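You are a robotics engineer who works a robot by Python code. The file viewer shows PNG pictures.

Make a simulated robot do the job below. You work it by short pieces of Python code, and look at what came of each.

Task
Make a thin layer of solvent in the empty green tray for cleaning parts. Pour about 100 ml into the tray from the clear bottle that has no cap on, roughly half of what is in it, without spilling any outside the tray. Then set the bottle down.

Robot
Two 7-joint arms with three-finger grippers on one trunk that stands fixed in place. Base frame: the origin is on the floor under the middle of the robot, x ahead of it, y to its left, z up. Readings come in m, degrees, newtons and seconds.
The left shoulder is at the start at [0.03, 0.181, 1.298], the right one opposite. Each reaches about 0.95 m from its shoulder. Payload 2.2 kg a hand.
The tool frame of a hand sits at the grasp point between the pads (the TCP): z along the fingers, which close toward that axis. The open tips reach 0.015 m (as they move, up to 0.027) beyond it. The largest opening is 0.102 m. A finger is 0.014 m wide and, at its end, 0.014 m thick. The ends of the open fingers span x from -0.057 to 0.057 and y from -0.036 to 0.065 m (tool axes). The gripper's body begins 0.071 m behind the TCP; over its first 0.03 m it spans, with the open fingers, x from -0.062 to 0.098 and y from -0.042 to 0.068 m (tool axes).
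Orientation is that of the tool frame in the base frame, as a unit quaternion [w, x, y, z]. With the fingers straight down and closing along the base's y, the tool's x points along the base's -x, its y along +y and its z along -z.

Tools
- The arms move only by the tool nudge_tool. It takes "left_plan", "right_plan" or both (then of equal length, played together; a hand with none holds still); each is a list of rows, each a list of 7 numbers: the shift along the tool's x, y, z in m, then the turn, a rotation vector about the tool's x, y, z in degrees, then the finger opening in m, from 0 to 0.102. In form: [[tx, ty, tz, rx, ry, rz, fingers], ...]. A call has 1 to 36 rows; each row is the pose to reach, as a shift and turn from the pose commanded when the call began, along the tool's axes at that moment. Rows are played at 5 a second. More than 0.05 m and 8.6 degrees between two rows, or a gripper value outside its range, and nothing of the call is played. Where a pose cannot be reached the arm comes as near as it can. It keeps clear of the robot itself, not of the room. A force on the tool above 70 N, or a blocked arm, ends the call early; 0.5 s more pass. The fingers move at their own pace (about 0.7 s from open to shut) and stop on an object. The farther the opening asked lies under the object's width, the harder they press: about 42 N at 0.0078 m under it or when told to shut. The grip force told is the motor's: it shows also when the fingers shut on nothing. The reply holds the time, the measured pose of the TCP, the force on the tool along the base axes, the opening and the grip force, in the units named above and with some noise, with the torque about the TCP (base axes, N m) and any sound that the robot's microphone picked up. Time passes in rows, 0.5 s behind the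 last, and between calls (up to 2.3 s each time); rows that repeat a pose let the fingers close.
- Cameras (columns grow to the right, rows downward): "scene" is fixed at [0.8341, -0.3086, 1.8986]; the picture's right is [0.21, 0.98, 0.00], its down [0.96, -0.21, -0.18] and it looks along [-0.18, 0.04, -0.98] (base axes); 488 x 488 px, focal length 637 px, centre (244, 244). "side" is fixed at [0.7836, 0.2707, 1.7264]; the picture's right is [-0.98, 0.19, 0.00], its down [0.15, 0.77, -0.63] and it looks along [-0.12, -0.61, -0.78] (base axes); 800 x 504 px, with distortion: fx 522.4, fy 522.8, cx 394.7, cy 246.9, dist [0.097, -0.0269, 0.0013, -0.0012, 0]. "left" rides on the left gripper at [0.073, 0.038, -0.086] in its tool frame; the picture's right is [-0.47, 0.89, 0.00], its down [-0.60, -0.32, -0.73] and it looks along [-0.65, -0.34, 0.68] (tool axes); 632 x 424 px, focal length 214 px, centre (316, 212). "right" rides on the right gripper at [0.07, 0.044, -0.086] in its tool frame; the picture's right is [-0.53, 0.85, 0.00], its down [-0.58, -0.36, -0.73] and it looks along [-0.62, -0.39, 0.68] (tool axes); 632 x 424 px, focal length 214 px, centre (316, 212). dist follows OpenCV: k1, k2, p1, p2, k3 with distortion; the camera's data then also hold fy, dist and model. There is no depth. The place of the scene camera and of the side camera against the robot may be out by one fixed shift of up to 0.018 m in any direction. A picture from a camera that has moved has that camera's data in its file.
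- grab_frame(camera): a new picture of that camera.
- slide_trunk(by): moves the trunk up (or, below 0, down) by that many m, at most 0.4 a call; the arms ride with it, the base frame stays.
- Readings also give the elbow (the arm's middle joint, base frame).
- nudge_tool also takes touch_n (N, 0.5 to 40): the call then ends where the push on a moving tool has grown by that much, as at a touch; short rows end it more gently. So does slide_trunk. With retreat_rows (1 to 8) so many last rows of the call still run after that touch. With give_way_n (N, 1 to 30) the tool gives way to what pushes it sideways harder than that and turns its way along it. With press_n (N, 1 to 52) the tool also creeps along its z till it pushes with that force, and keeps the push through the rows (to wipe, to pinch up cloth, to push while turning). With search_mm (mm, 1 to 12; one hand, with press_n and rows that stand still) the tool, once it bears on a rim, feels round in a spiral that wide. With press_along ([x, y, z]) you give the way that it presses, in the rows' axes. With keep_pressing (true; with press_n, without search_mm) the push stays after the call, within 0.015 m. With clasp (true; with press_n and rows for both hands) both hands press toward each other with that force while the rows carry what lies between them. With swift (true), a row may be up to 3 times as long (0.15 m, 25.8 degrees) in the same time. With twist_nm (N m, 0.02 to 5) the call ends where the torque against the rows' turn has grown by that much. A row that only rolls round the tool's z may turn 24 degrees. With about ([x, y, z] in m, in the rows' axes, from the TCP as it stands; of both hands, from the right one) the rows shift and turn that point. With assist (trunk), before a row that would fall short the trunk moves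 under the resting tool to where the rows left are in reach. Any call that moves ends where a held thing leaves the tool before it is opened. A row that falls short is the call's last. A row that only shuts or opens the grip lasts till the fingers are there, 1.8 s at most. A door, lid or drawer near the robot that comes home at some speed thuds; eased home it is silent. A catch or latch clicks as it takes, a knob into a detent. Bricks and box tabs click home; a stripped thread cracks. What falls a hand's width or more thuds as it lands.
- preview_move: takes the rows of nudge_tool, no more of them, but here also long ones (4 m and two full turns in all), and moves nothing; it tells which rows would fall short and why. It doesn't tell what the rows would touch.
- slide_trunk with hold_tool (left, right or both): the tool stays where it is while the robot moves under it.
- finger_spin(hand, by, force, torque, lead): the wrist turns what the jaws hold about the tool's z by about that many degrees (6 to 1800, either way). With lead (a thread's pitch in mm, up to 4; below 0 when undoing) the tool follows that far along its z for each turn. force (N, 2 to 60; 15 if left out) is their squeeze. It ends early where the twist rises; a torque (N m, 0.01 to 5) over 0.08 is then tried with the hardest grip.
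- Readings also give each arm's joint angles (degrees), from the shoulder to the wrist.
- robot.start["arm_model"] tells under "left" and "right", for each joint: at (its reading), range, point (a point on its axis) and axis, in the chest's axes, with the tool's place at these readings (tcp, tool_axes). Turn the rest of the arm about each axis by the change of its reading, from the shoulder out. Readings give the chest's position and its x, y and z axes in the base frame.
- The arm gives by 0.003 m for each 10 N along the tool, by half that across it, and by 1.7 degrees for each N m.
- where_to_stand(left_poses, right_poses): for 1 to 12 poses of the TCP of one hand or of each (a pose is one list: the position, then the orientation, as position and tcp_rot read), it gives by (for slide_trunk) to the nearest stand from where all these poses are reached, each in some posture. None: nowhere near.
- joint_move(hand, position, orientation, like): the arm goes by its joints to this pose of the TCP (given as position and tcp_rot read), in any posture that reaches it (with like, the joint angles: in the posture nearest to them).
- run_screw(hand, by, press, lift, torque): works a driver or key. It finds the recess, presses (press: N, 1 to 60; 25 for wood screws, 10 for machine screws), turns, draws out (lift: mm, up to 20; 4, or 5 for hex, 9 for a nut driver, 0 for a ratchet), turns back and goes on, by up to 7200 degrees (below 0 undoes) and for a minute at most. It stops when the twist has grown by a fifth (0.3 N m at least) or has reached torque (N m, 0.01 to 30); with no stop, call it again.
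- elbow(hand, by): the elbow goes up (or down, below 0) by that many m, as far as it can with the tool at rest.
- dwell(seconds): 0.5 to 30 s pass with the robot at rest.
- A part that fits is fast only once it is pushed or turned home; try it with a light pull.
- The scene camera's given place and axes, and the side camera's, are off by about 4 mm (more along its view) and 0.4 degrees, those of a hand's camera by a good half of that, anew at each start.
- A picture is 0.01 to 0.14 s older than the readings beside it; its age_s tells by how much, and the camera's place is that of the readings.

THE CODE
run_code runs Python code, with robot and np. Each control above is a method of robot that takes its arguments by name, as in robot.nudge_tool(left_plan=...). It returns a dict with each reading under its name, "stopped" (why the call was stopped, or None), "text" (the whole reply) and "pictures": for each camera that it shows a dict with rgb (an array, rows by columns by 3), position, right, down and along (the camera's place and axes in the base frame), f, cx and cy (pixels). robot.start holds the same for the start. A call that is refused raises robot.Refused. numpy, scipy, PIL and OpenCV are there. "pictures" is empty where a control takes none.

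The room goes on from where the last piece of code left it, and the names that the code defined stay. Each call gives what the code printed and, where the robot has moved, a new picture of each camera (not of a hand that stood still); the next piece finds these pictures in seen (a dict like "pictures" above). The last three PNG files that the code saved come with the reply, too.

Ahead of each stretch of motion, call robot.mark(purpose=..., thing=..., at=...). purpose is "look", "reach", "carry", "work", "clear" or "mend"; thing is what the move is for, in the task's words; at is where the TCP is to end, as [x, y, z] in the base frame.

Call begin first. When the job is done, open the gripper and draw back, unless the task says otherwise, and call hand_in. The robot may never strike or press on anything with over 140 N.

Request:
begin()

```text
The code runs in /workdir/runs/start0.
t: 0.0
left_position: [0.5613, -0.013, 1.2068]
left_tcp_rot: [-0.001, 0.0, 1.0, 0.0]
left_wrist_force: [0.1, -0.6, 0.5]
left_ft_torque: [0.01, -0.02, -0.01]
left_opening: 0.0995
left_grasp_force: 0.1
left_joint angles: [-23.4, 39.9, 5.0, 83.2, -21.0, 61.7, 35.0]
left_elbow: [0.286, 0.1611, 1.5714]
right_position: [0.4021, -0.4806, 1.2501]
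right_tcp_rot: [-0.001, 0.001, 1.0, 0.001]
right_wrist_force: [-0.3, -0.1, 0.3]
right_ft_torque: [0.02, 0.04, -0.01]
right_opening: 0.0996
right_grasp_force: 0.1
right_joint angles: [30.5, 1.0, 14.4, 94.7, -19.7, 60.8, -22.2]
right_elbow: [0.1085, -0.3483, 1.6163]
trunk travel left (down, up): [-0.382, 0.158]
chest position: [0.0051, -0.002, 1.2957]
chest axes: [[1.0, -0.0002, -0.0029], [0.0002, 1.0, 0.0015], [0.0029, -0.0015, 1.0]]
at 0 s; pictures: scene, right, left, side
```

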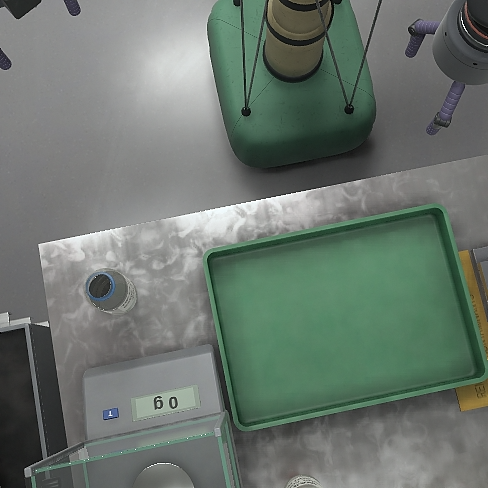

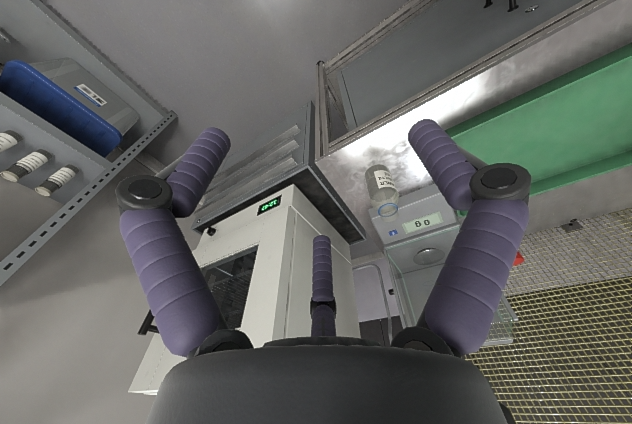

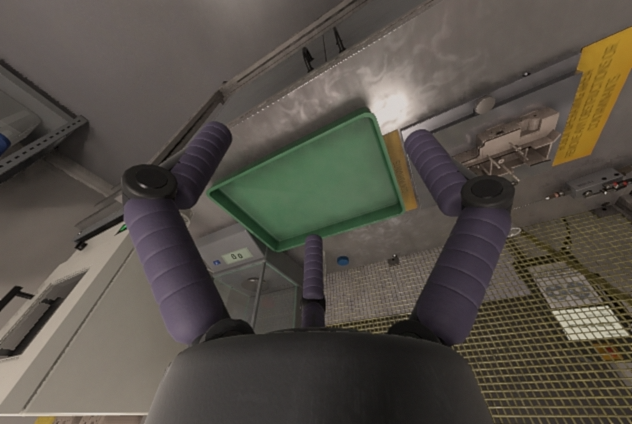

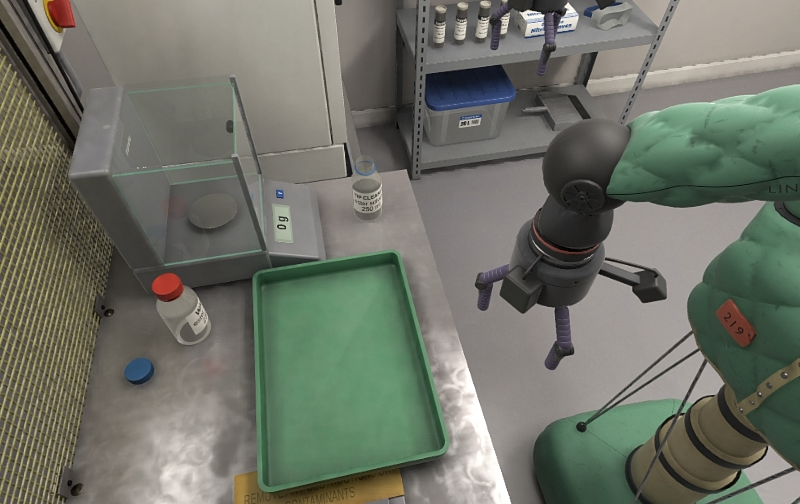

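```python
from PIL import Image
import cv2, json
S=robot.start
print(S.keys())
for k,p in S['pictures'].items():
    print(k,{a:(b if a!='rgb' else b.shape) for a,b in p.items()})
print(json.dumps(S['arm_model'],default=lambda o:np.array(o).tolist()))
def crop(p,box,s,name):
    im=Image.fromarray(p['rgb']).crop(box)
    im=im.resize((im.width*s,im.height*s),Image.BICUBIC); im.save(name)
P=S['pictures']
crop(P['side'],(320,140,420,240),9,'a.png')
crop(P['scene'],(60,240,160,340),9,'b.png')
crop(P['right'],(335,145,435,245),9,'c.png')
```

```text
dict_keys(['stopped', 'text', 't', 'left_position', 'left_tcp_rot', 'left_wrist_force', 'left_ft_torque', 'left_opening', 'left_grasp_force', 'left_joint angles', 'left_elbow', 'right_position', 'right_tcp_rot', 'right_wrist_force', 'right_ft_torque', 'right_opening', 'right_grasp_force', 'right_joint angles', 'right_elbow', 'trunk travel left (down, up)', 'chest position', 'chest axes', 'pictures', 'arm_model'])
scene {'position': array([ 0.8341, -0.3086,  1.8986]), 'right': array([0.2089, 0.9779, 0.    ]), 'down': array([ 0.962 , -0.2055, -0.1797]), 'along': array([-0.1757,  0.0375, -0.9837]), 'f': 636.6, 'cx': 244.0, 'cy': 244.0, 'age_s': 0.039, 'rgb': (488, 488, 3)}
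right {'position': array([ 0.3335, -0.4375,  1.3352]), 'right': array([ 5.338e-01,  8.456e-01, -1.000e-04]), 'down': array([ 0.5781, -0.3648,  0.7299]), 'along': array([ 0.6172, -0.3896, -0.6836]), 'f': 213.9, 'cx': 316.0, 'cy': 212.0, 'age_s': 0.025, 'rgb': (424, 632, 3)}
left {'position': array([0.4889, 0.0262, 1.2932]), 'right': array([4.666e-01, 8.845e-01, 3.000e-04]), 'down': array([ 0.6043, -0.3189,  0.7302]), 'along': array([ 0.6459, -0.3405, -0.6833]), 'f': 213.9, 'cx': 316.0, 'cy': 212.0, 'age_s': 0.039, 'rgb': (424, 632, 3)}
side {'position': array([0.7836, 0.2707, 1.7264]), 'right': array([-0.9809,  0.1944,  0.    ]), 'down': array([ 0.1517,  0.7655, -0.6253]), 'along': array([-0.1216, -0.6133, -0.7804]), 'f': 522.4, 'cx': 394.7, 'cy': 246.9, 'fy': 522.8, 'dist': array([ 0.097 , -0.0269,  0.0013, -0.0012,  0.    ]), 'model': 'radial', 'age_s': 0.022, 'rgb': (504, 800, 3)}
{"left": {"at": [-23.37, 39.91, 4.98, 83.21, -20.98, 61.69, 34.97], "range": [[-129.0, 129.0], [-84.0, 118.0], [-26.0, 95.0], [2.0, 147.0], [-164.0, 164.0], [-115.0, 115.0], [-172.0, 172.0]], "point": [[0.0267, 0.1255, -0.1561], [0.0263, 0.1832, 0.0011], [0.1361, 0.1879, 0.1527], [0.2817, 0.1651, 0.2742], [0.3832, 0.1107, 0.2536], [0.5533, -0.0081, 0.1432], [0.5536, -0.0082, 0.0732]], "axis": [[-0.0027, 0.3443, 0.9389], [0.3977, 0.8618, -0.3149], [0.3977, 0.8618, -0.3149], [0.3977, 0.8618, -0.3149], [-0.7237, 0.5056, 0.4697], [0.5732, 0.8194, 0.0012], [-0.0049, 0.0019, 1.0]], "slides": [false, false, false, false, false, false, false], "tcp": [0.5544, -0.0085, -0.0853], "tool_axes": [[-1.0, 0.0001, -0.0049], [0.0001, 1.0, -0.0019], [0.0049, -0.0019, -1.0]]}, "right": {"at": [30.52, 1.0, 14.41, 94.72, -19.74, 60.76, -22.2], "range": [[-129.0, 129.0], [-84.0, 118.0], [-26.0, 95.0], [2.0, 147.0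], [-164.0, 164.0], [-115.0, 115.0], [-172.0, 172.0]], "point": [[0.0267, -0.1221, -0.1557], [0.0262, -0.1793, 0.0017], [0.0286, -0.2448, 0.1771], [0.1026, -0.3442, 0.3224], [0.2033, -0.3992, 0.3002], [0.3937, -0.4769, 0.1865], [0.3941, -0.4771, 0.1165]], "axis": [[0.0027, 0.3415, -0.9399], [0.5071, 0.8096, 0.2956], [0.5071, 0.8096, 0.2956], [0.5071, 0.8096, 0.2956], [0.8102, -0.3307, -0.4839], [0.378, 0.9258, 0.0], [0.0048, -0.0019, -1.0]], "slides": [false, false, false, false, false, false, false], "tcp": [0.3949, -0.4774, -0.042], "tool_axes": [[-1.0, 0.0001, -0.0048], [0.0001, 1.0, -0.0019], [0.0048, -0.0019, -1.0]]}}
at 0 s; pictures: a.png, b.png, c.png
```

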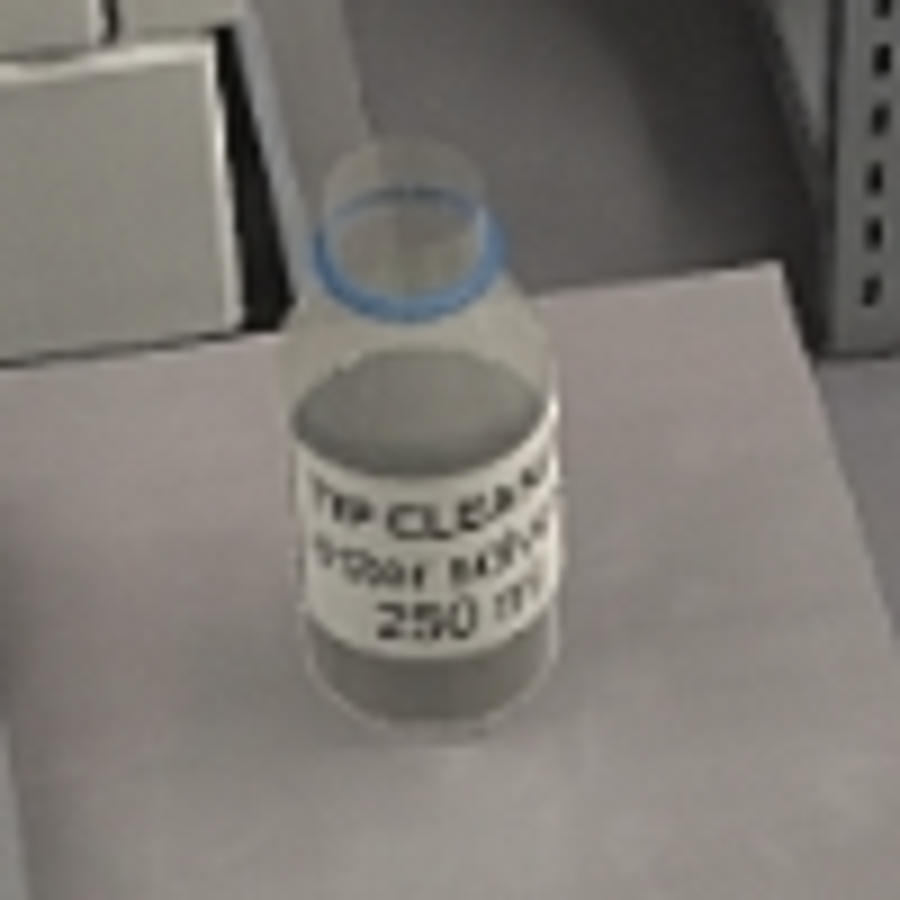

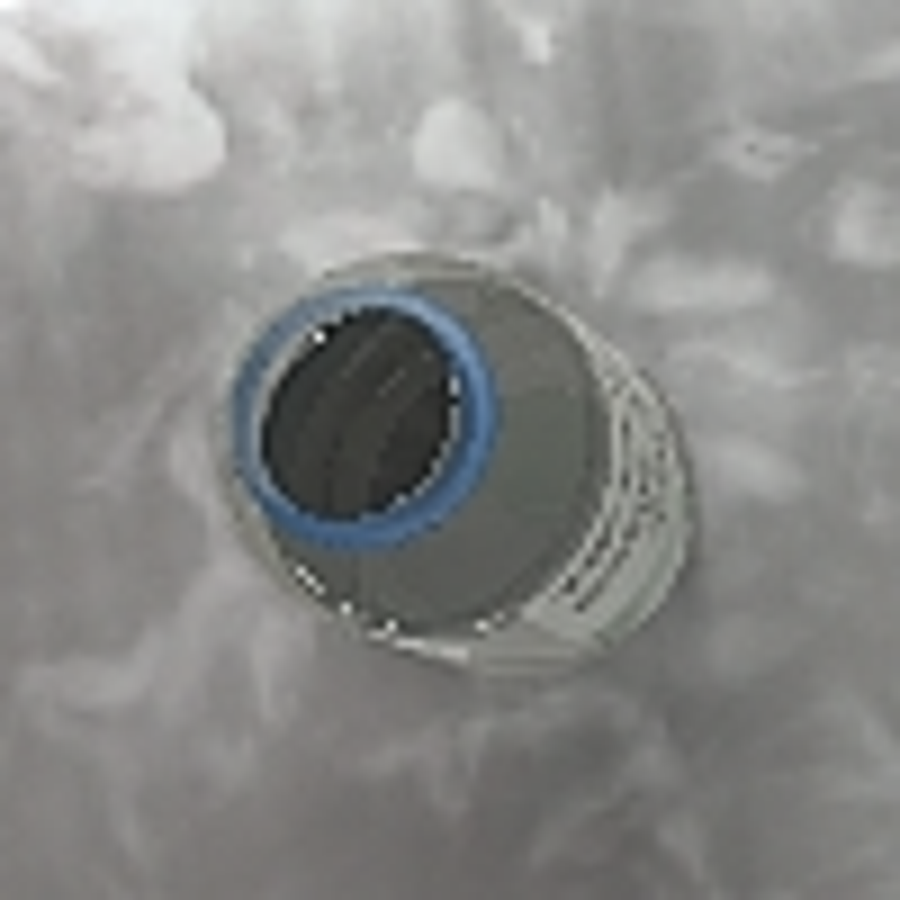

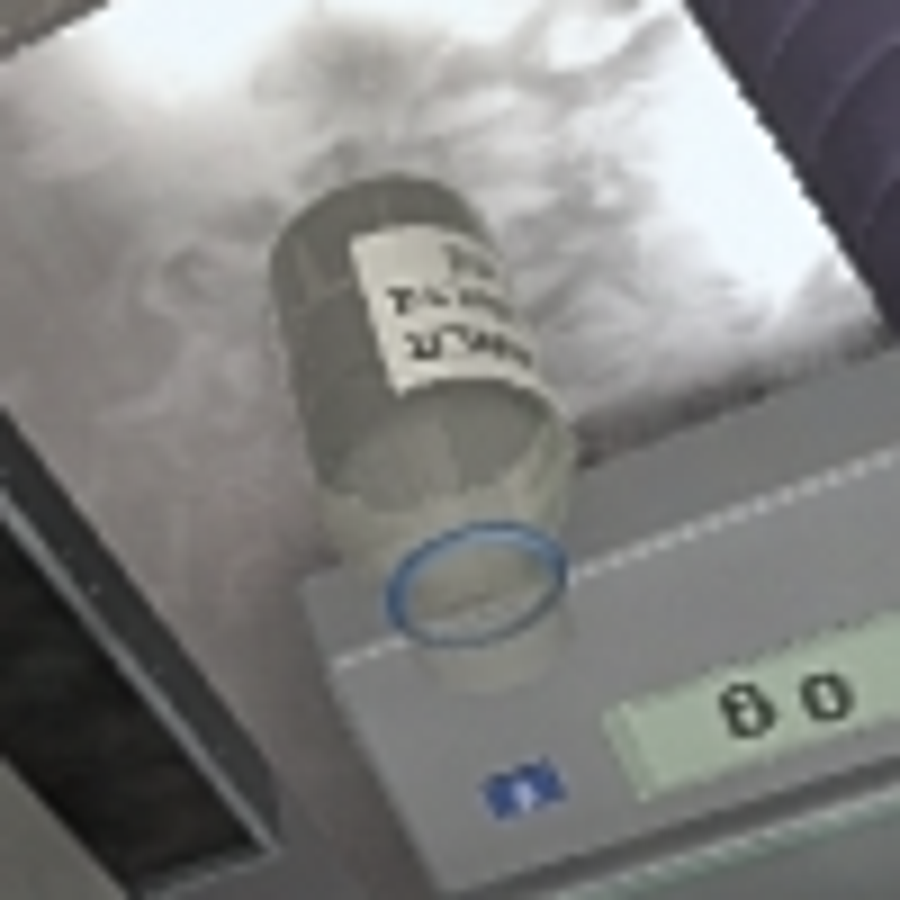

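```python
from scipy.spatial.transform import Rotation as Rot
from scipy.optimize import least_squares
def avg(cam,n=6):
    fr=[robot.grab_frame(camera=cam)['pictures'][cam] for _ in range(n)]
    p=dict(fr[-1]); p['rgb']=np.clip(np.mean([f['rgb'].astype(float) for f in fr],0)+.5,0,255).astype(np.uint8)
    for k in ('position','right','down','along'): p[k]=np.mean([f[k] for f in fr],0)
    return p
A0={c:avg(c) for c in ('scene','side','right','left')}
def KM(p): return np.array([[p['f'],0,p['cx']],[0,p.get('fy',p['f']),p['cy']],[0,0,1.]])
def RM(p): return np.array([p['right'],p['down'],p['along']])
def proj(p,X):
    X=np.atleast_2d(np.array(X,float)); c=(X-p['position'])@RM(p).T
    uv,_=cv2.projectPoints(c,np.zeros(3),np.zeros(3),KM(p),np.array(p.get('dist',np.zeros(5)),float))
    return uv[:,0,:]
def ray(p,uv):
    n=cv2.undistortPoints(np.array([[uv]],float),KM(p),np.array(p.get('dist',np.zeros(5)),float))[0,0]
    d=np.array([n[0],n[1],1.])@RM(p); return d/np.linalg.norm(d)
def tri(obs):
    A=np.zeros((3,3));b=np.zeros(3)
    for p,uv in obs:
        d=ray(p,uv);M=np.eye(3)-np.outer(d,d);A+=M;b+=M@p['position']
    X=np.linalg.solve(A,b)
    return X,[np.round(proj(p,X)[0]-uv,1) for p,uv in obs]
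def onz(p,uv,z):
    d=ray(p,uv);return p['position']+d*(z-p['position'][2])/d[2]
print(tri([(A0['side'],(320+408/9,140+250/9)),(A0['scene'],(60+365/9,240+417/9)),(A0['right'],(335+477/9,145+584/9))]))
print(tri([(A0['side'],(320+779/9,140+262/9)),(A0['scene'],(38.5,244))]))
crop(A0['scene'],(0,140,488,488),3,'a.png')
crop(A0['side'],(60,60,520,504),3,'b.png')
crop(A0['left'],(180,90,440,290),5,'c.png')
```

```text
(array([ 0.6927426 , -0.48324535,  1.02381049]), [array([-0.1,  1.4]), array([-1.7, -1. ]), array([0.4, 0.7])])
(array([ 0.58744919, -0.58879999,  0.90821666]), [array([-0.7,  0.3]), array([-0.3, -1.1])])
at 0 s; pictures: a.png, b.png, c.png
```

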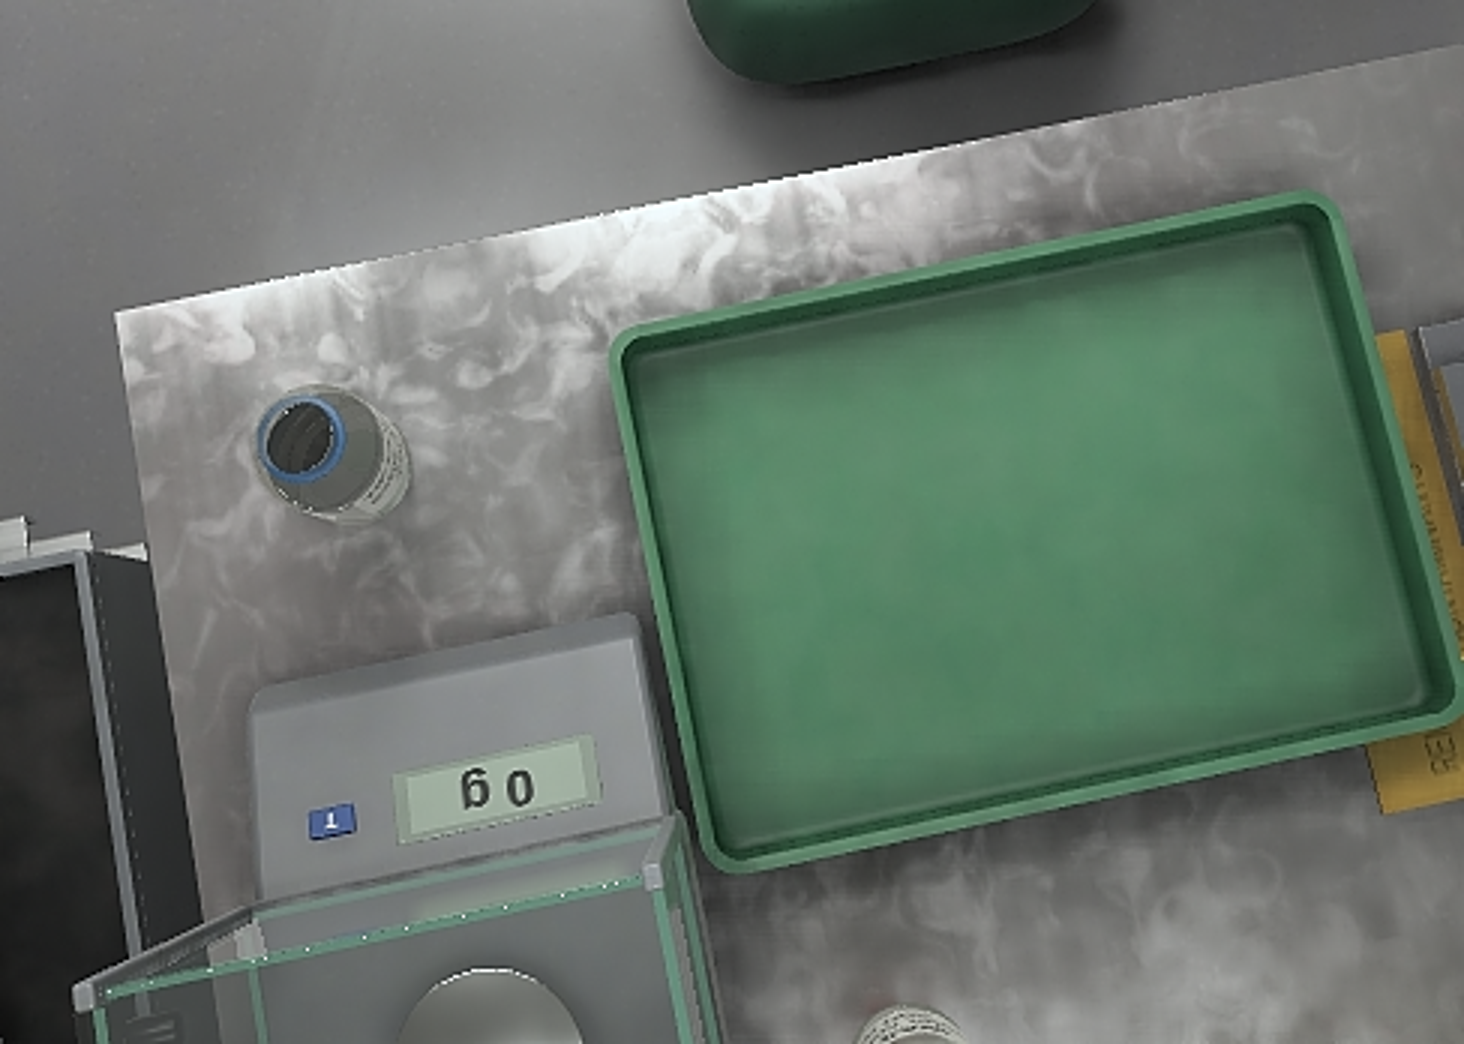

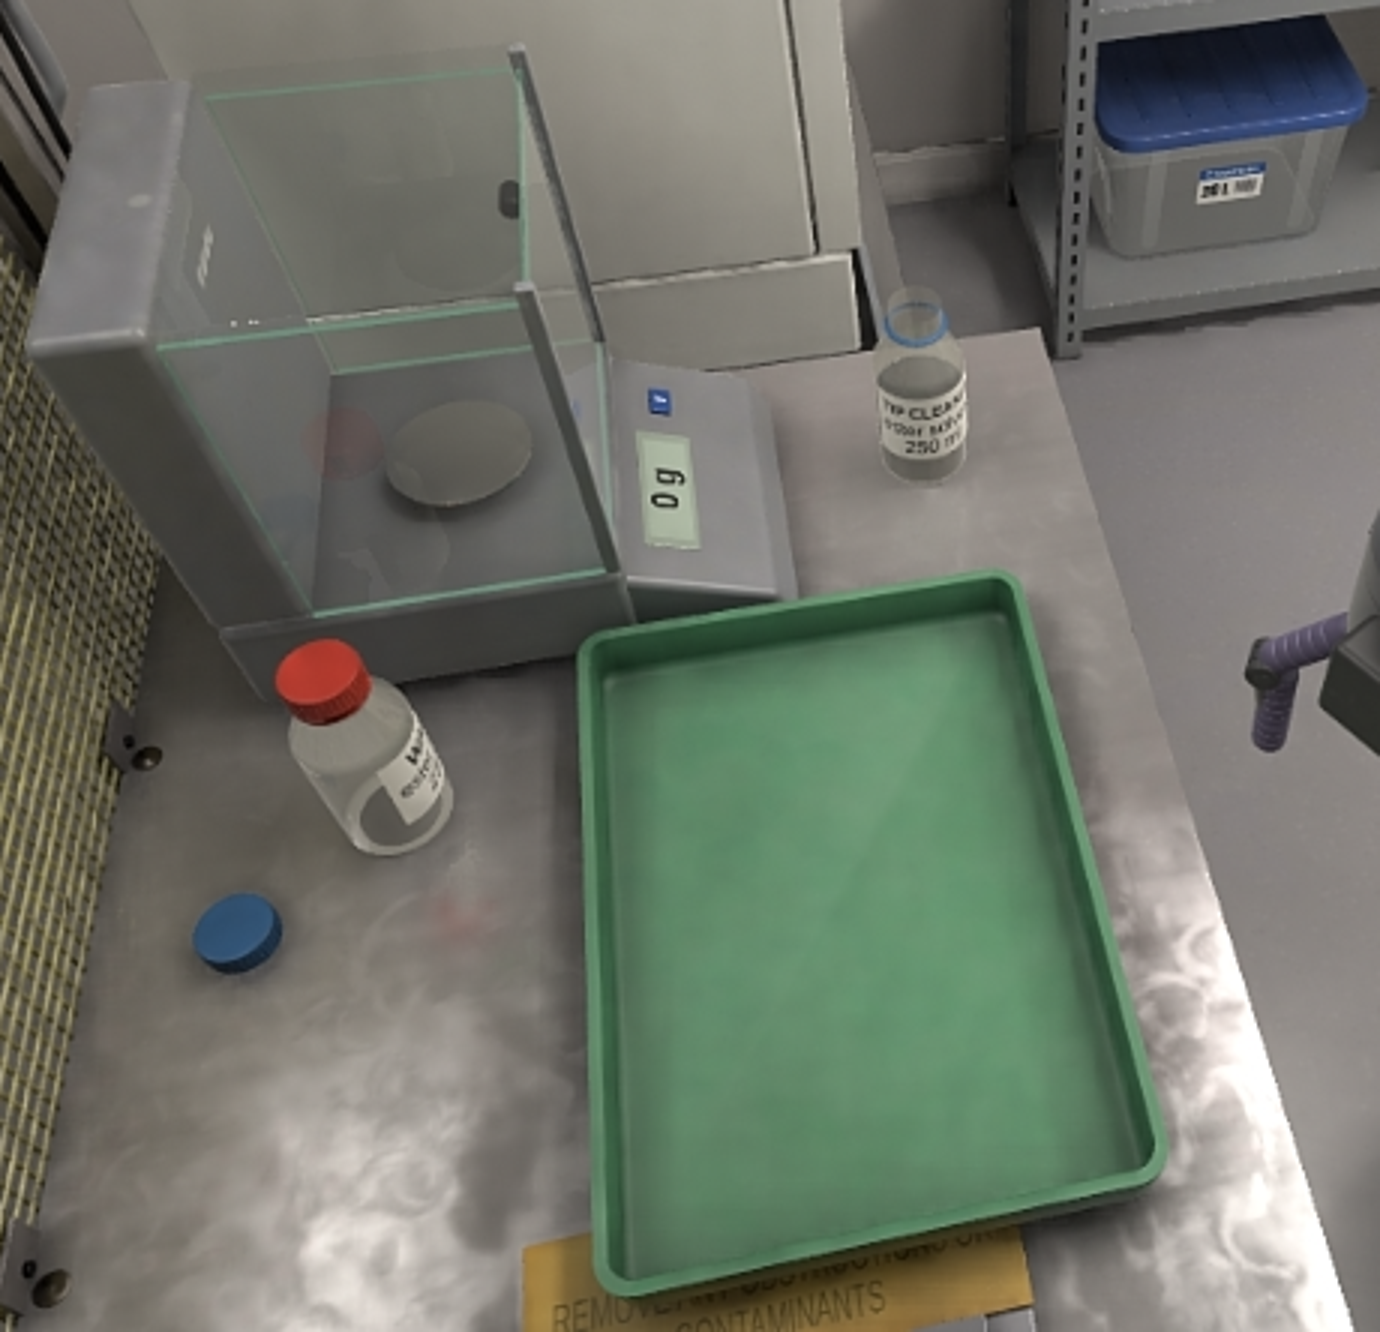

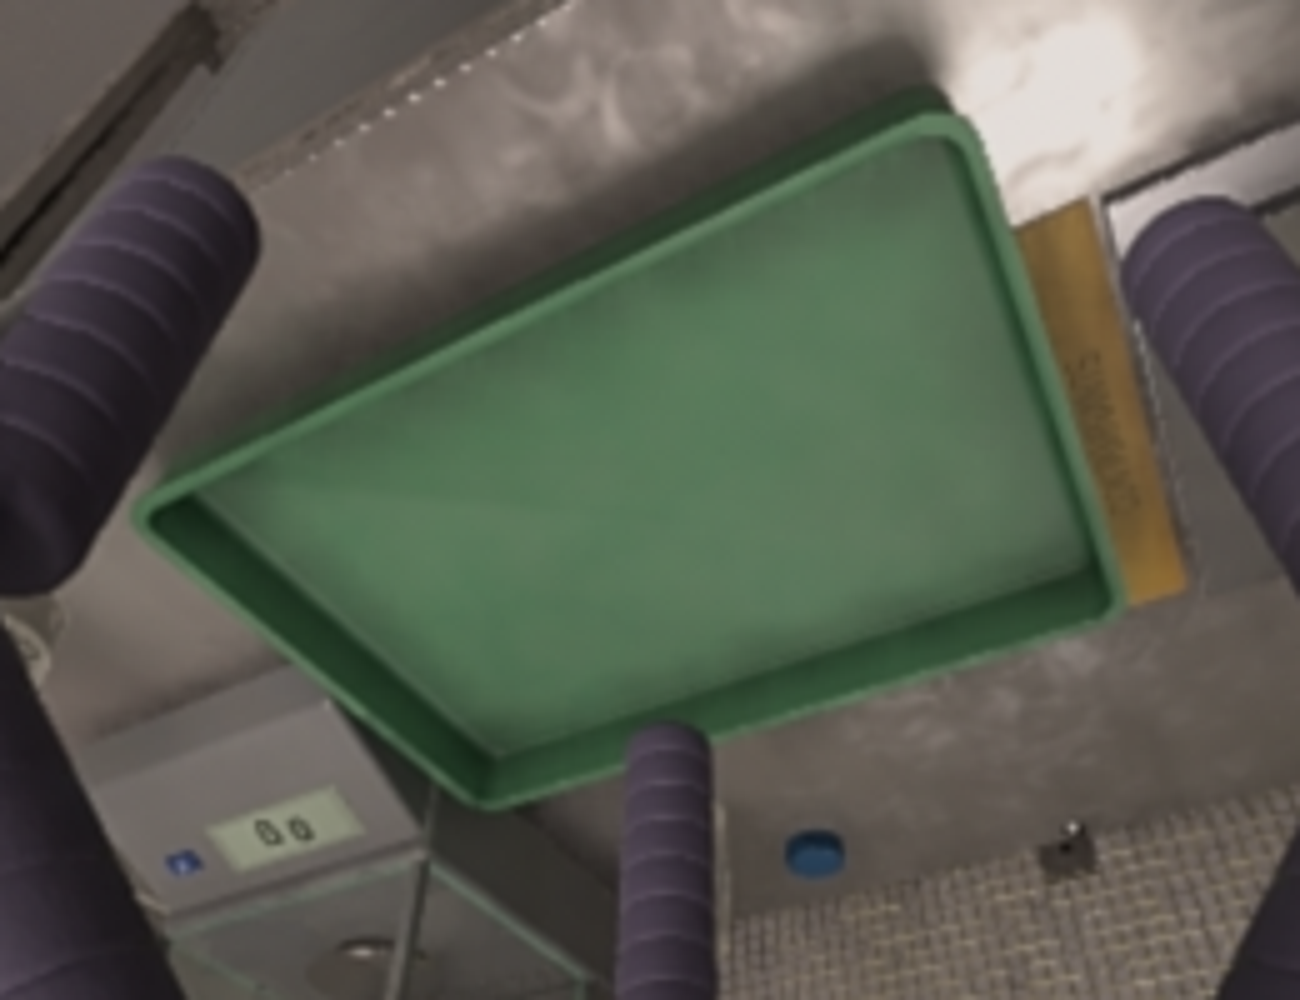

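```python
crop(A0['right'],(300,120,500,280),7,'a.png')
crop(A0['right'],(0,0,632,424),2,'b.png')
crop(A0['side'],(450,100,720,390),4,'c.png')
```

```text
at 0 s; pictures: a.png, b.png, c.png
```

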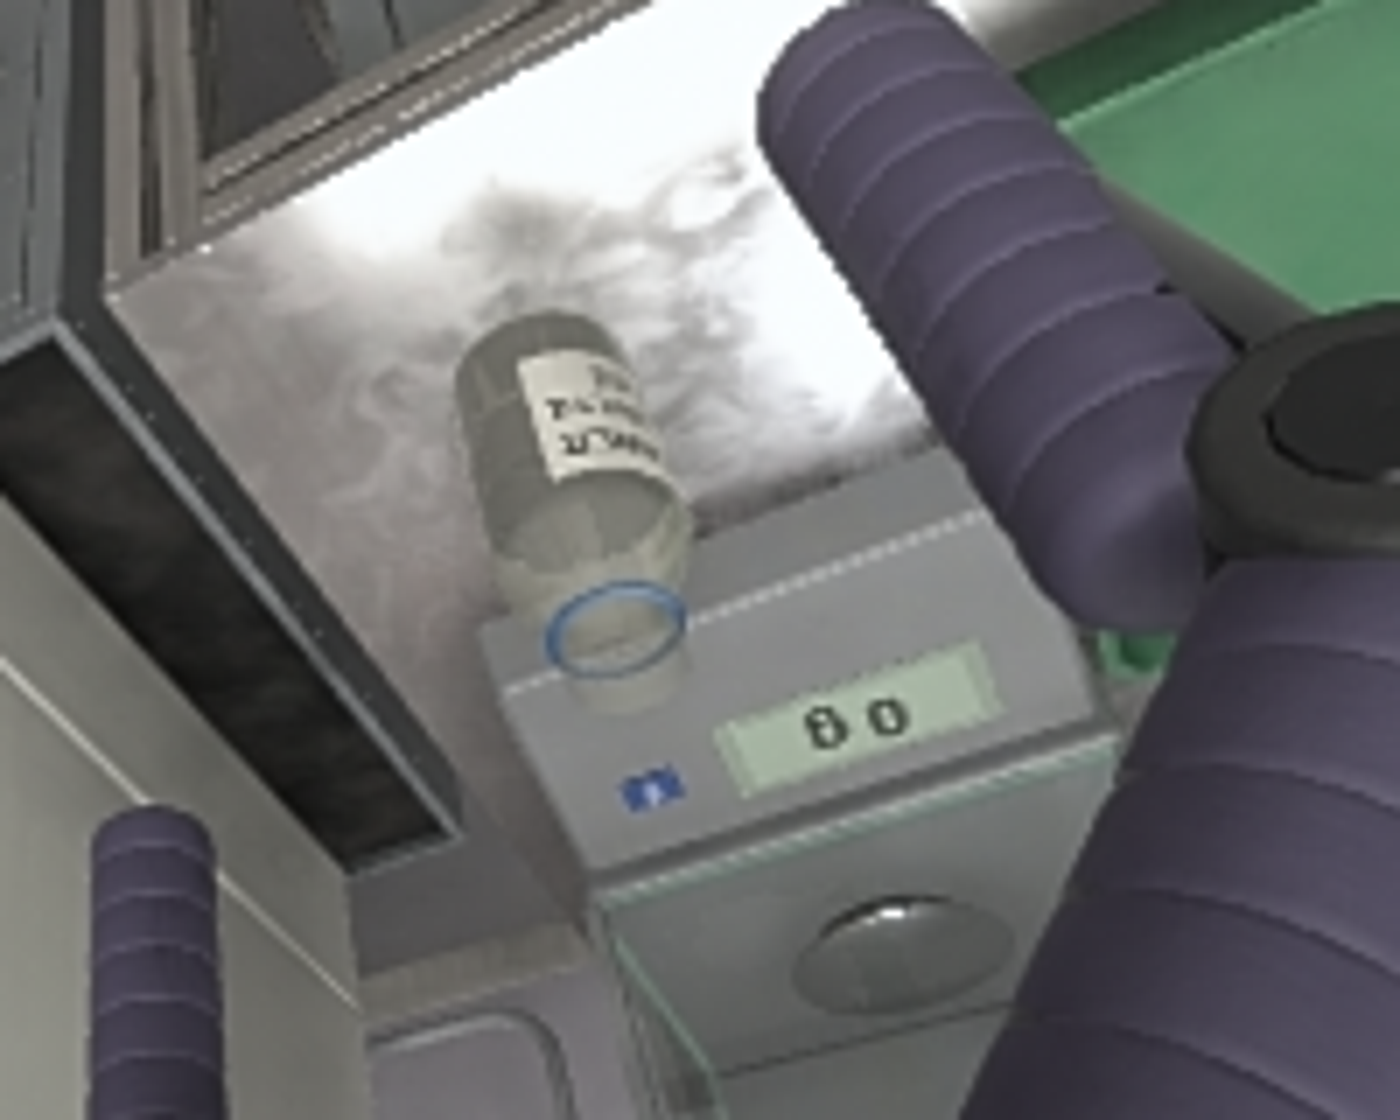

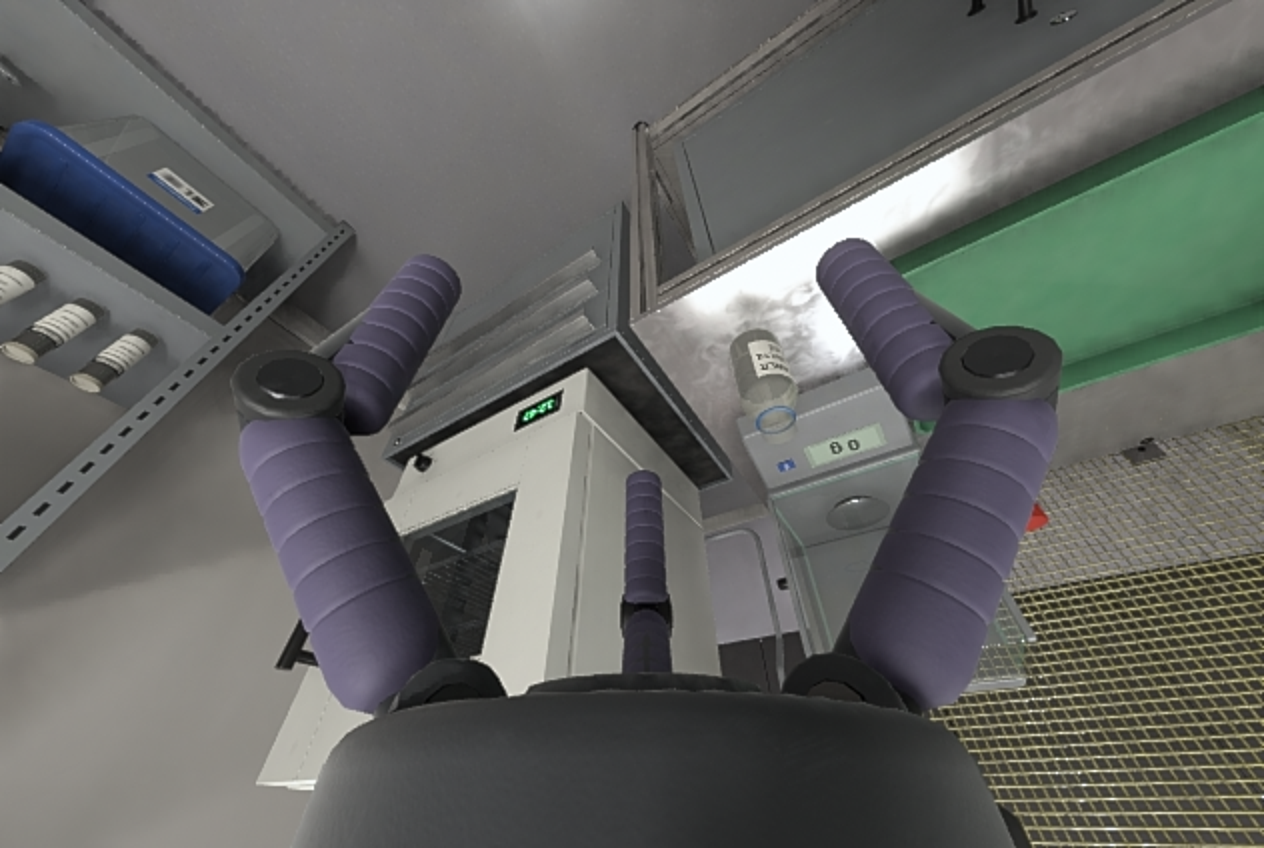

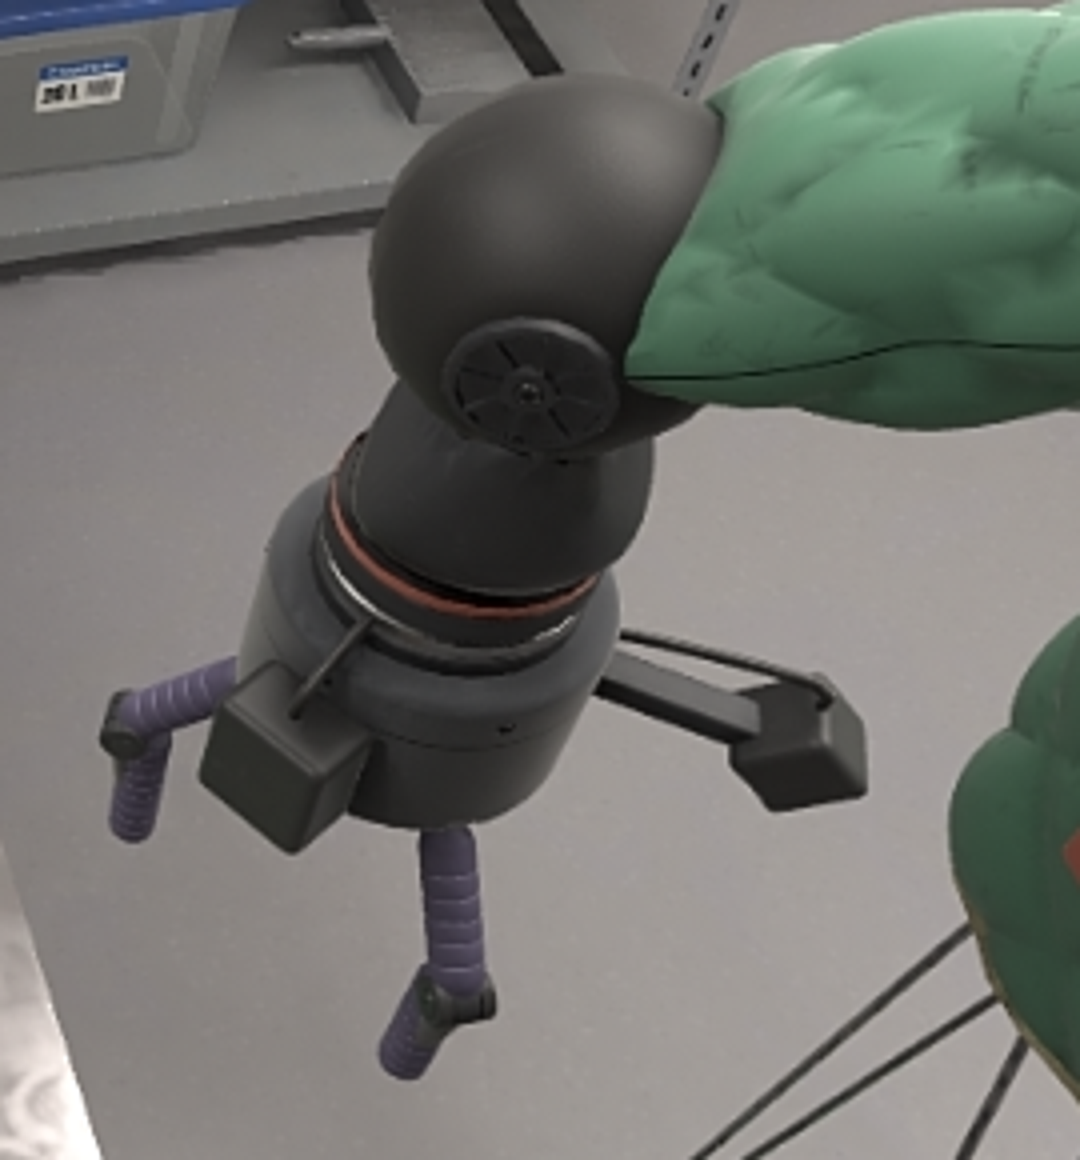

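```python
sc=lambda u,v:('scene',(u/3,140+v/3)); sd=lambda u,v:('side',(60+u/3,60+v/3)); lf=lambda u,v:('left',(180+u/5,90+v/5)); rt=lambda u,v:('right',(300+u/7,120+v/7))
pts={
'T':[sc(332,821),sd(659,401),lf(183,863),rt(652,790)],
'd1':[sc(393,775),sd(690,436),lf(206,826),rt(712,727)],
'd2':[sc(594,735),sd(700,550),lf(336,787),rt(978,640)],
'd3':[sc(602,803),sd(645,546),lf(365,830),rt(1006,706)],
'd4':[sc(399,845),sd(636,432),lf(234,871),rt(745,800)],
'ring':[('side',(320+408/9,140+252/9)),('scene',(60+365/9,240+417/9)),rt(616,629)],
'corner':[sc(115,311),sd(1039,327),rt(108,298)],
'y1':[sc(1404,330),lf(1087,198)],
'y2':[sc(1381,813),sd(523,1247)],
'cap':[sd(237,928),lf(815,860)],
'tr1':[sc(622,337),sd(1010,580),lf(143,512)],
'tr2':[sc(1328,203),sd(1155,1176),lf(955,128)],
'tr3':[sc(1457,712),sd(608,1283),lf(1114,613)],
'tr4':[sc(717,862),sd(589,642),lf(485,805)],
'post1':[sc(653,876),sd(524,289)],
'post2':[sc(84,994),sd(517,49)],
}
cams=['scene','side','right','left']
def adj(p,v):
    q=dict(p);R=Rot.from_rotvec(v[3:6]).as_matrix()
    q['position']=p['position']+v[:3]
    for k in('right','down','along'):q[k]=R@p[k]
    return q
names=list(pts)
X0=np.array([tri([(A0[c],uv) for c,uv in pts[n]])[0] for n in names])
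def res(x):
    C={c:adj(A0[c],x[6*i:6*i+6]) for i,c in enumerate(cams)};X=x[24:].reshape(-1,3);r=[]
    for n,Xi in zip(names,X):
        for c,uv in pts[n]: r+=list((proj(C[c],Xi)[0]-uv)/(0.9 if n.startswith('tr') else 0.4))
    for i,c in enumerate(cams):
        r+=list(x[6*i:6*i+3]/(0.009 if i<2 else 0.002))+list(x[6*i+3:6*i+6]/np.radians(0.35 if i<2 else 0.22))
    zz=[X[names.index(n)][2] for n in('corner','y1','y2')]
    r+=[(zz[0]-zz[1])/0.001,(zz[0]-zz[2])/0.001]
    zz=np.array([X[names.index(n)][2] for n in('tr1','tr2','tr3','tr4')]); r+=list((zz-zz.mean())/0.001)
    return np.array(r)
s=least_squares(res,np.r_[np.zeros(24),X0.ravel()],x_scale=0.01)
print(s.cost,len(s.fun)-len(s.x))
cov=np.linalg.inv(s.jac.T@s.jac); sg=np.sqrt(np.diag(cov))
for i,c in enumerate(cams):print(c,np.round(s.x[6*i:6*i+3],4),np.round(np.degrees(s.x[6*i+3:6*i+6]),2))
W={n:X for n,X in zip(names,s.x[24:].reshape(-1,3))}
for i,n in enumerate(names):print(n,np.round(W[n],4),np.round(sg[24+3*i:27+3*i],4))
ADJ={c:s.x[6*i:6*i+6] for i,c in enumerate(cams)}
C0={c:adj(A0[c],ADJ[c]) for c in cams}
r=robot.grab_frame(camera='side');print(r['text']);print(S['right_wrist_force'],S['right_position'])
```

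```text
15.98596587087484 54
scene [-0.0029 -0.0002  0.0022] [-0.08  0.31  0.35]
side [-0.0035 -0.0028  0.0008] [ 0.13 -0.14 -0.22]
right [ 0.0007 -0.0004 -0.0005] [-0.01  0.01 -0.13]
left [-0.0004  0.0005  0.0003] [-0.08  0.01  0.01]
T [ 0.8611 -0.5121  0.9617] [0.0035 0.0029 0.0035]
d1 [ 0.8454 -0.4814  0.9541] [0.0034 0.0027 0.0035]
d2 [ 0.8468 -0.3828  0.9545] [0.0033 0.0023 0.0034]
d3 [ 0.8783 -0.3838  0.9652] [0.0035 0.0024 0.0034]
d4 [ 0.8777 -0.4816  0.9675] [0.0035 0.0027 0.0034]
ring [ 0.6877 -0.4838  1.0258] [0.0026 0.0025 0.003 ]
corner [ 0.5794 -0.5951  0.9011] [0.0024 0.0033 0.004 ]
y1 [0.7288 0.0746 0.901 ] [0.0029 0.0025 0.004 ]
y2 [ 0.9671 -0.0032  0.9011] [0.0041 0.0024 0.004 ]
cap [ 1.115  -0.1992  0.9146] [0.005  0.0027 0.0043]
tr1 [ 0.656  -0.3315  0.9397] [0.0026 0.0024 0.0037]
tr2 [0.6608 0.0387 0.9397] [0.0026 0.0024 0.0037]
tr3 [0.9215 0.034  0.94  ] [0.0039 0.0025 0.0037]
tr4 [ 0.919  -0.3361  0.9397] [0.0038 0.0025 0.0037]
post1 [ 0.8944 -0.3519  1.2059] [0.0035 0.0025 0.0028]
post2 [ 0.8932 -0.5528  1.2069] [0.0035 0.0031 0.0027]
taken
[-0.3, -0.1, 0.3] [0.4021, -0.4806, 1.2501]
at 0 s; pictures: none, as the robot has not moved
```

```python
from PIL import ImageDraw
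def circ(c,r,z,n=72):
    a=np.linspace(0,2*np.pi,n);return np.c_[c[0]+r*np.cos(a),c[1]+r*np.sin(a),np.full(n,z)]
def overlay(p,box,s,curves,name,gain=1.0,dots=True):
    a=p['rgb'][box[1]:box[3],box[0]:box[2]].astype(float);m=a.mean();a=np.clip((a-m)*gain+m,0,255).astype(np.uint8)
    im=Image.fromarray(a);im=im.resize((im.width*s,im.height*s),Image.BICUBIC);d=ImageDraw.Draw(im)
    for X,col in curves:
        uv=(proj(p,X)-box[:2])*s
        if dots:
            for u,v in uv:d.ellipse([u-1.2,v-1.2,u+1.2,v+1.2],fill=col)
        else:d.line([tuple(x) for x in uv],fill=col,width=1)
    im.save(name)
B=np.array([0.6877,-0.4838]);ZT=0.901
prof=[(0.031,0.0,'red'),(0.031,0.095,'yellow'),(0.0205,0.125,'cyan'),(0.018,0.143,'magenta'),(0.029,0.075,'lime')]
cur=[(circ(B,r,ZT+h),c) for r,h,c in prof]
overlay(C0['side'],(330,145,410,230),12,cur,'a.png',1.8)
overlay(C0['scene'],(75,255,150,325),12,cur,'b.png',1.3)
overlay(C0['right'],(350,155,420,230),12,cur,'c.png',1.8)
```

```text
at 0 s; pictures: a.png, b.png, c.png
```

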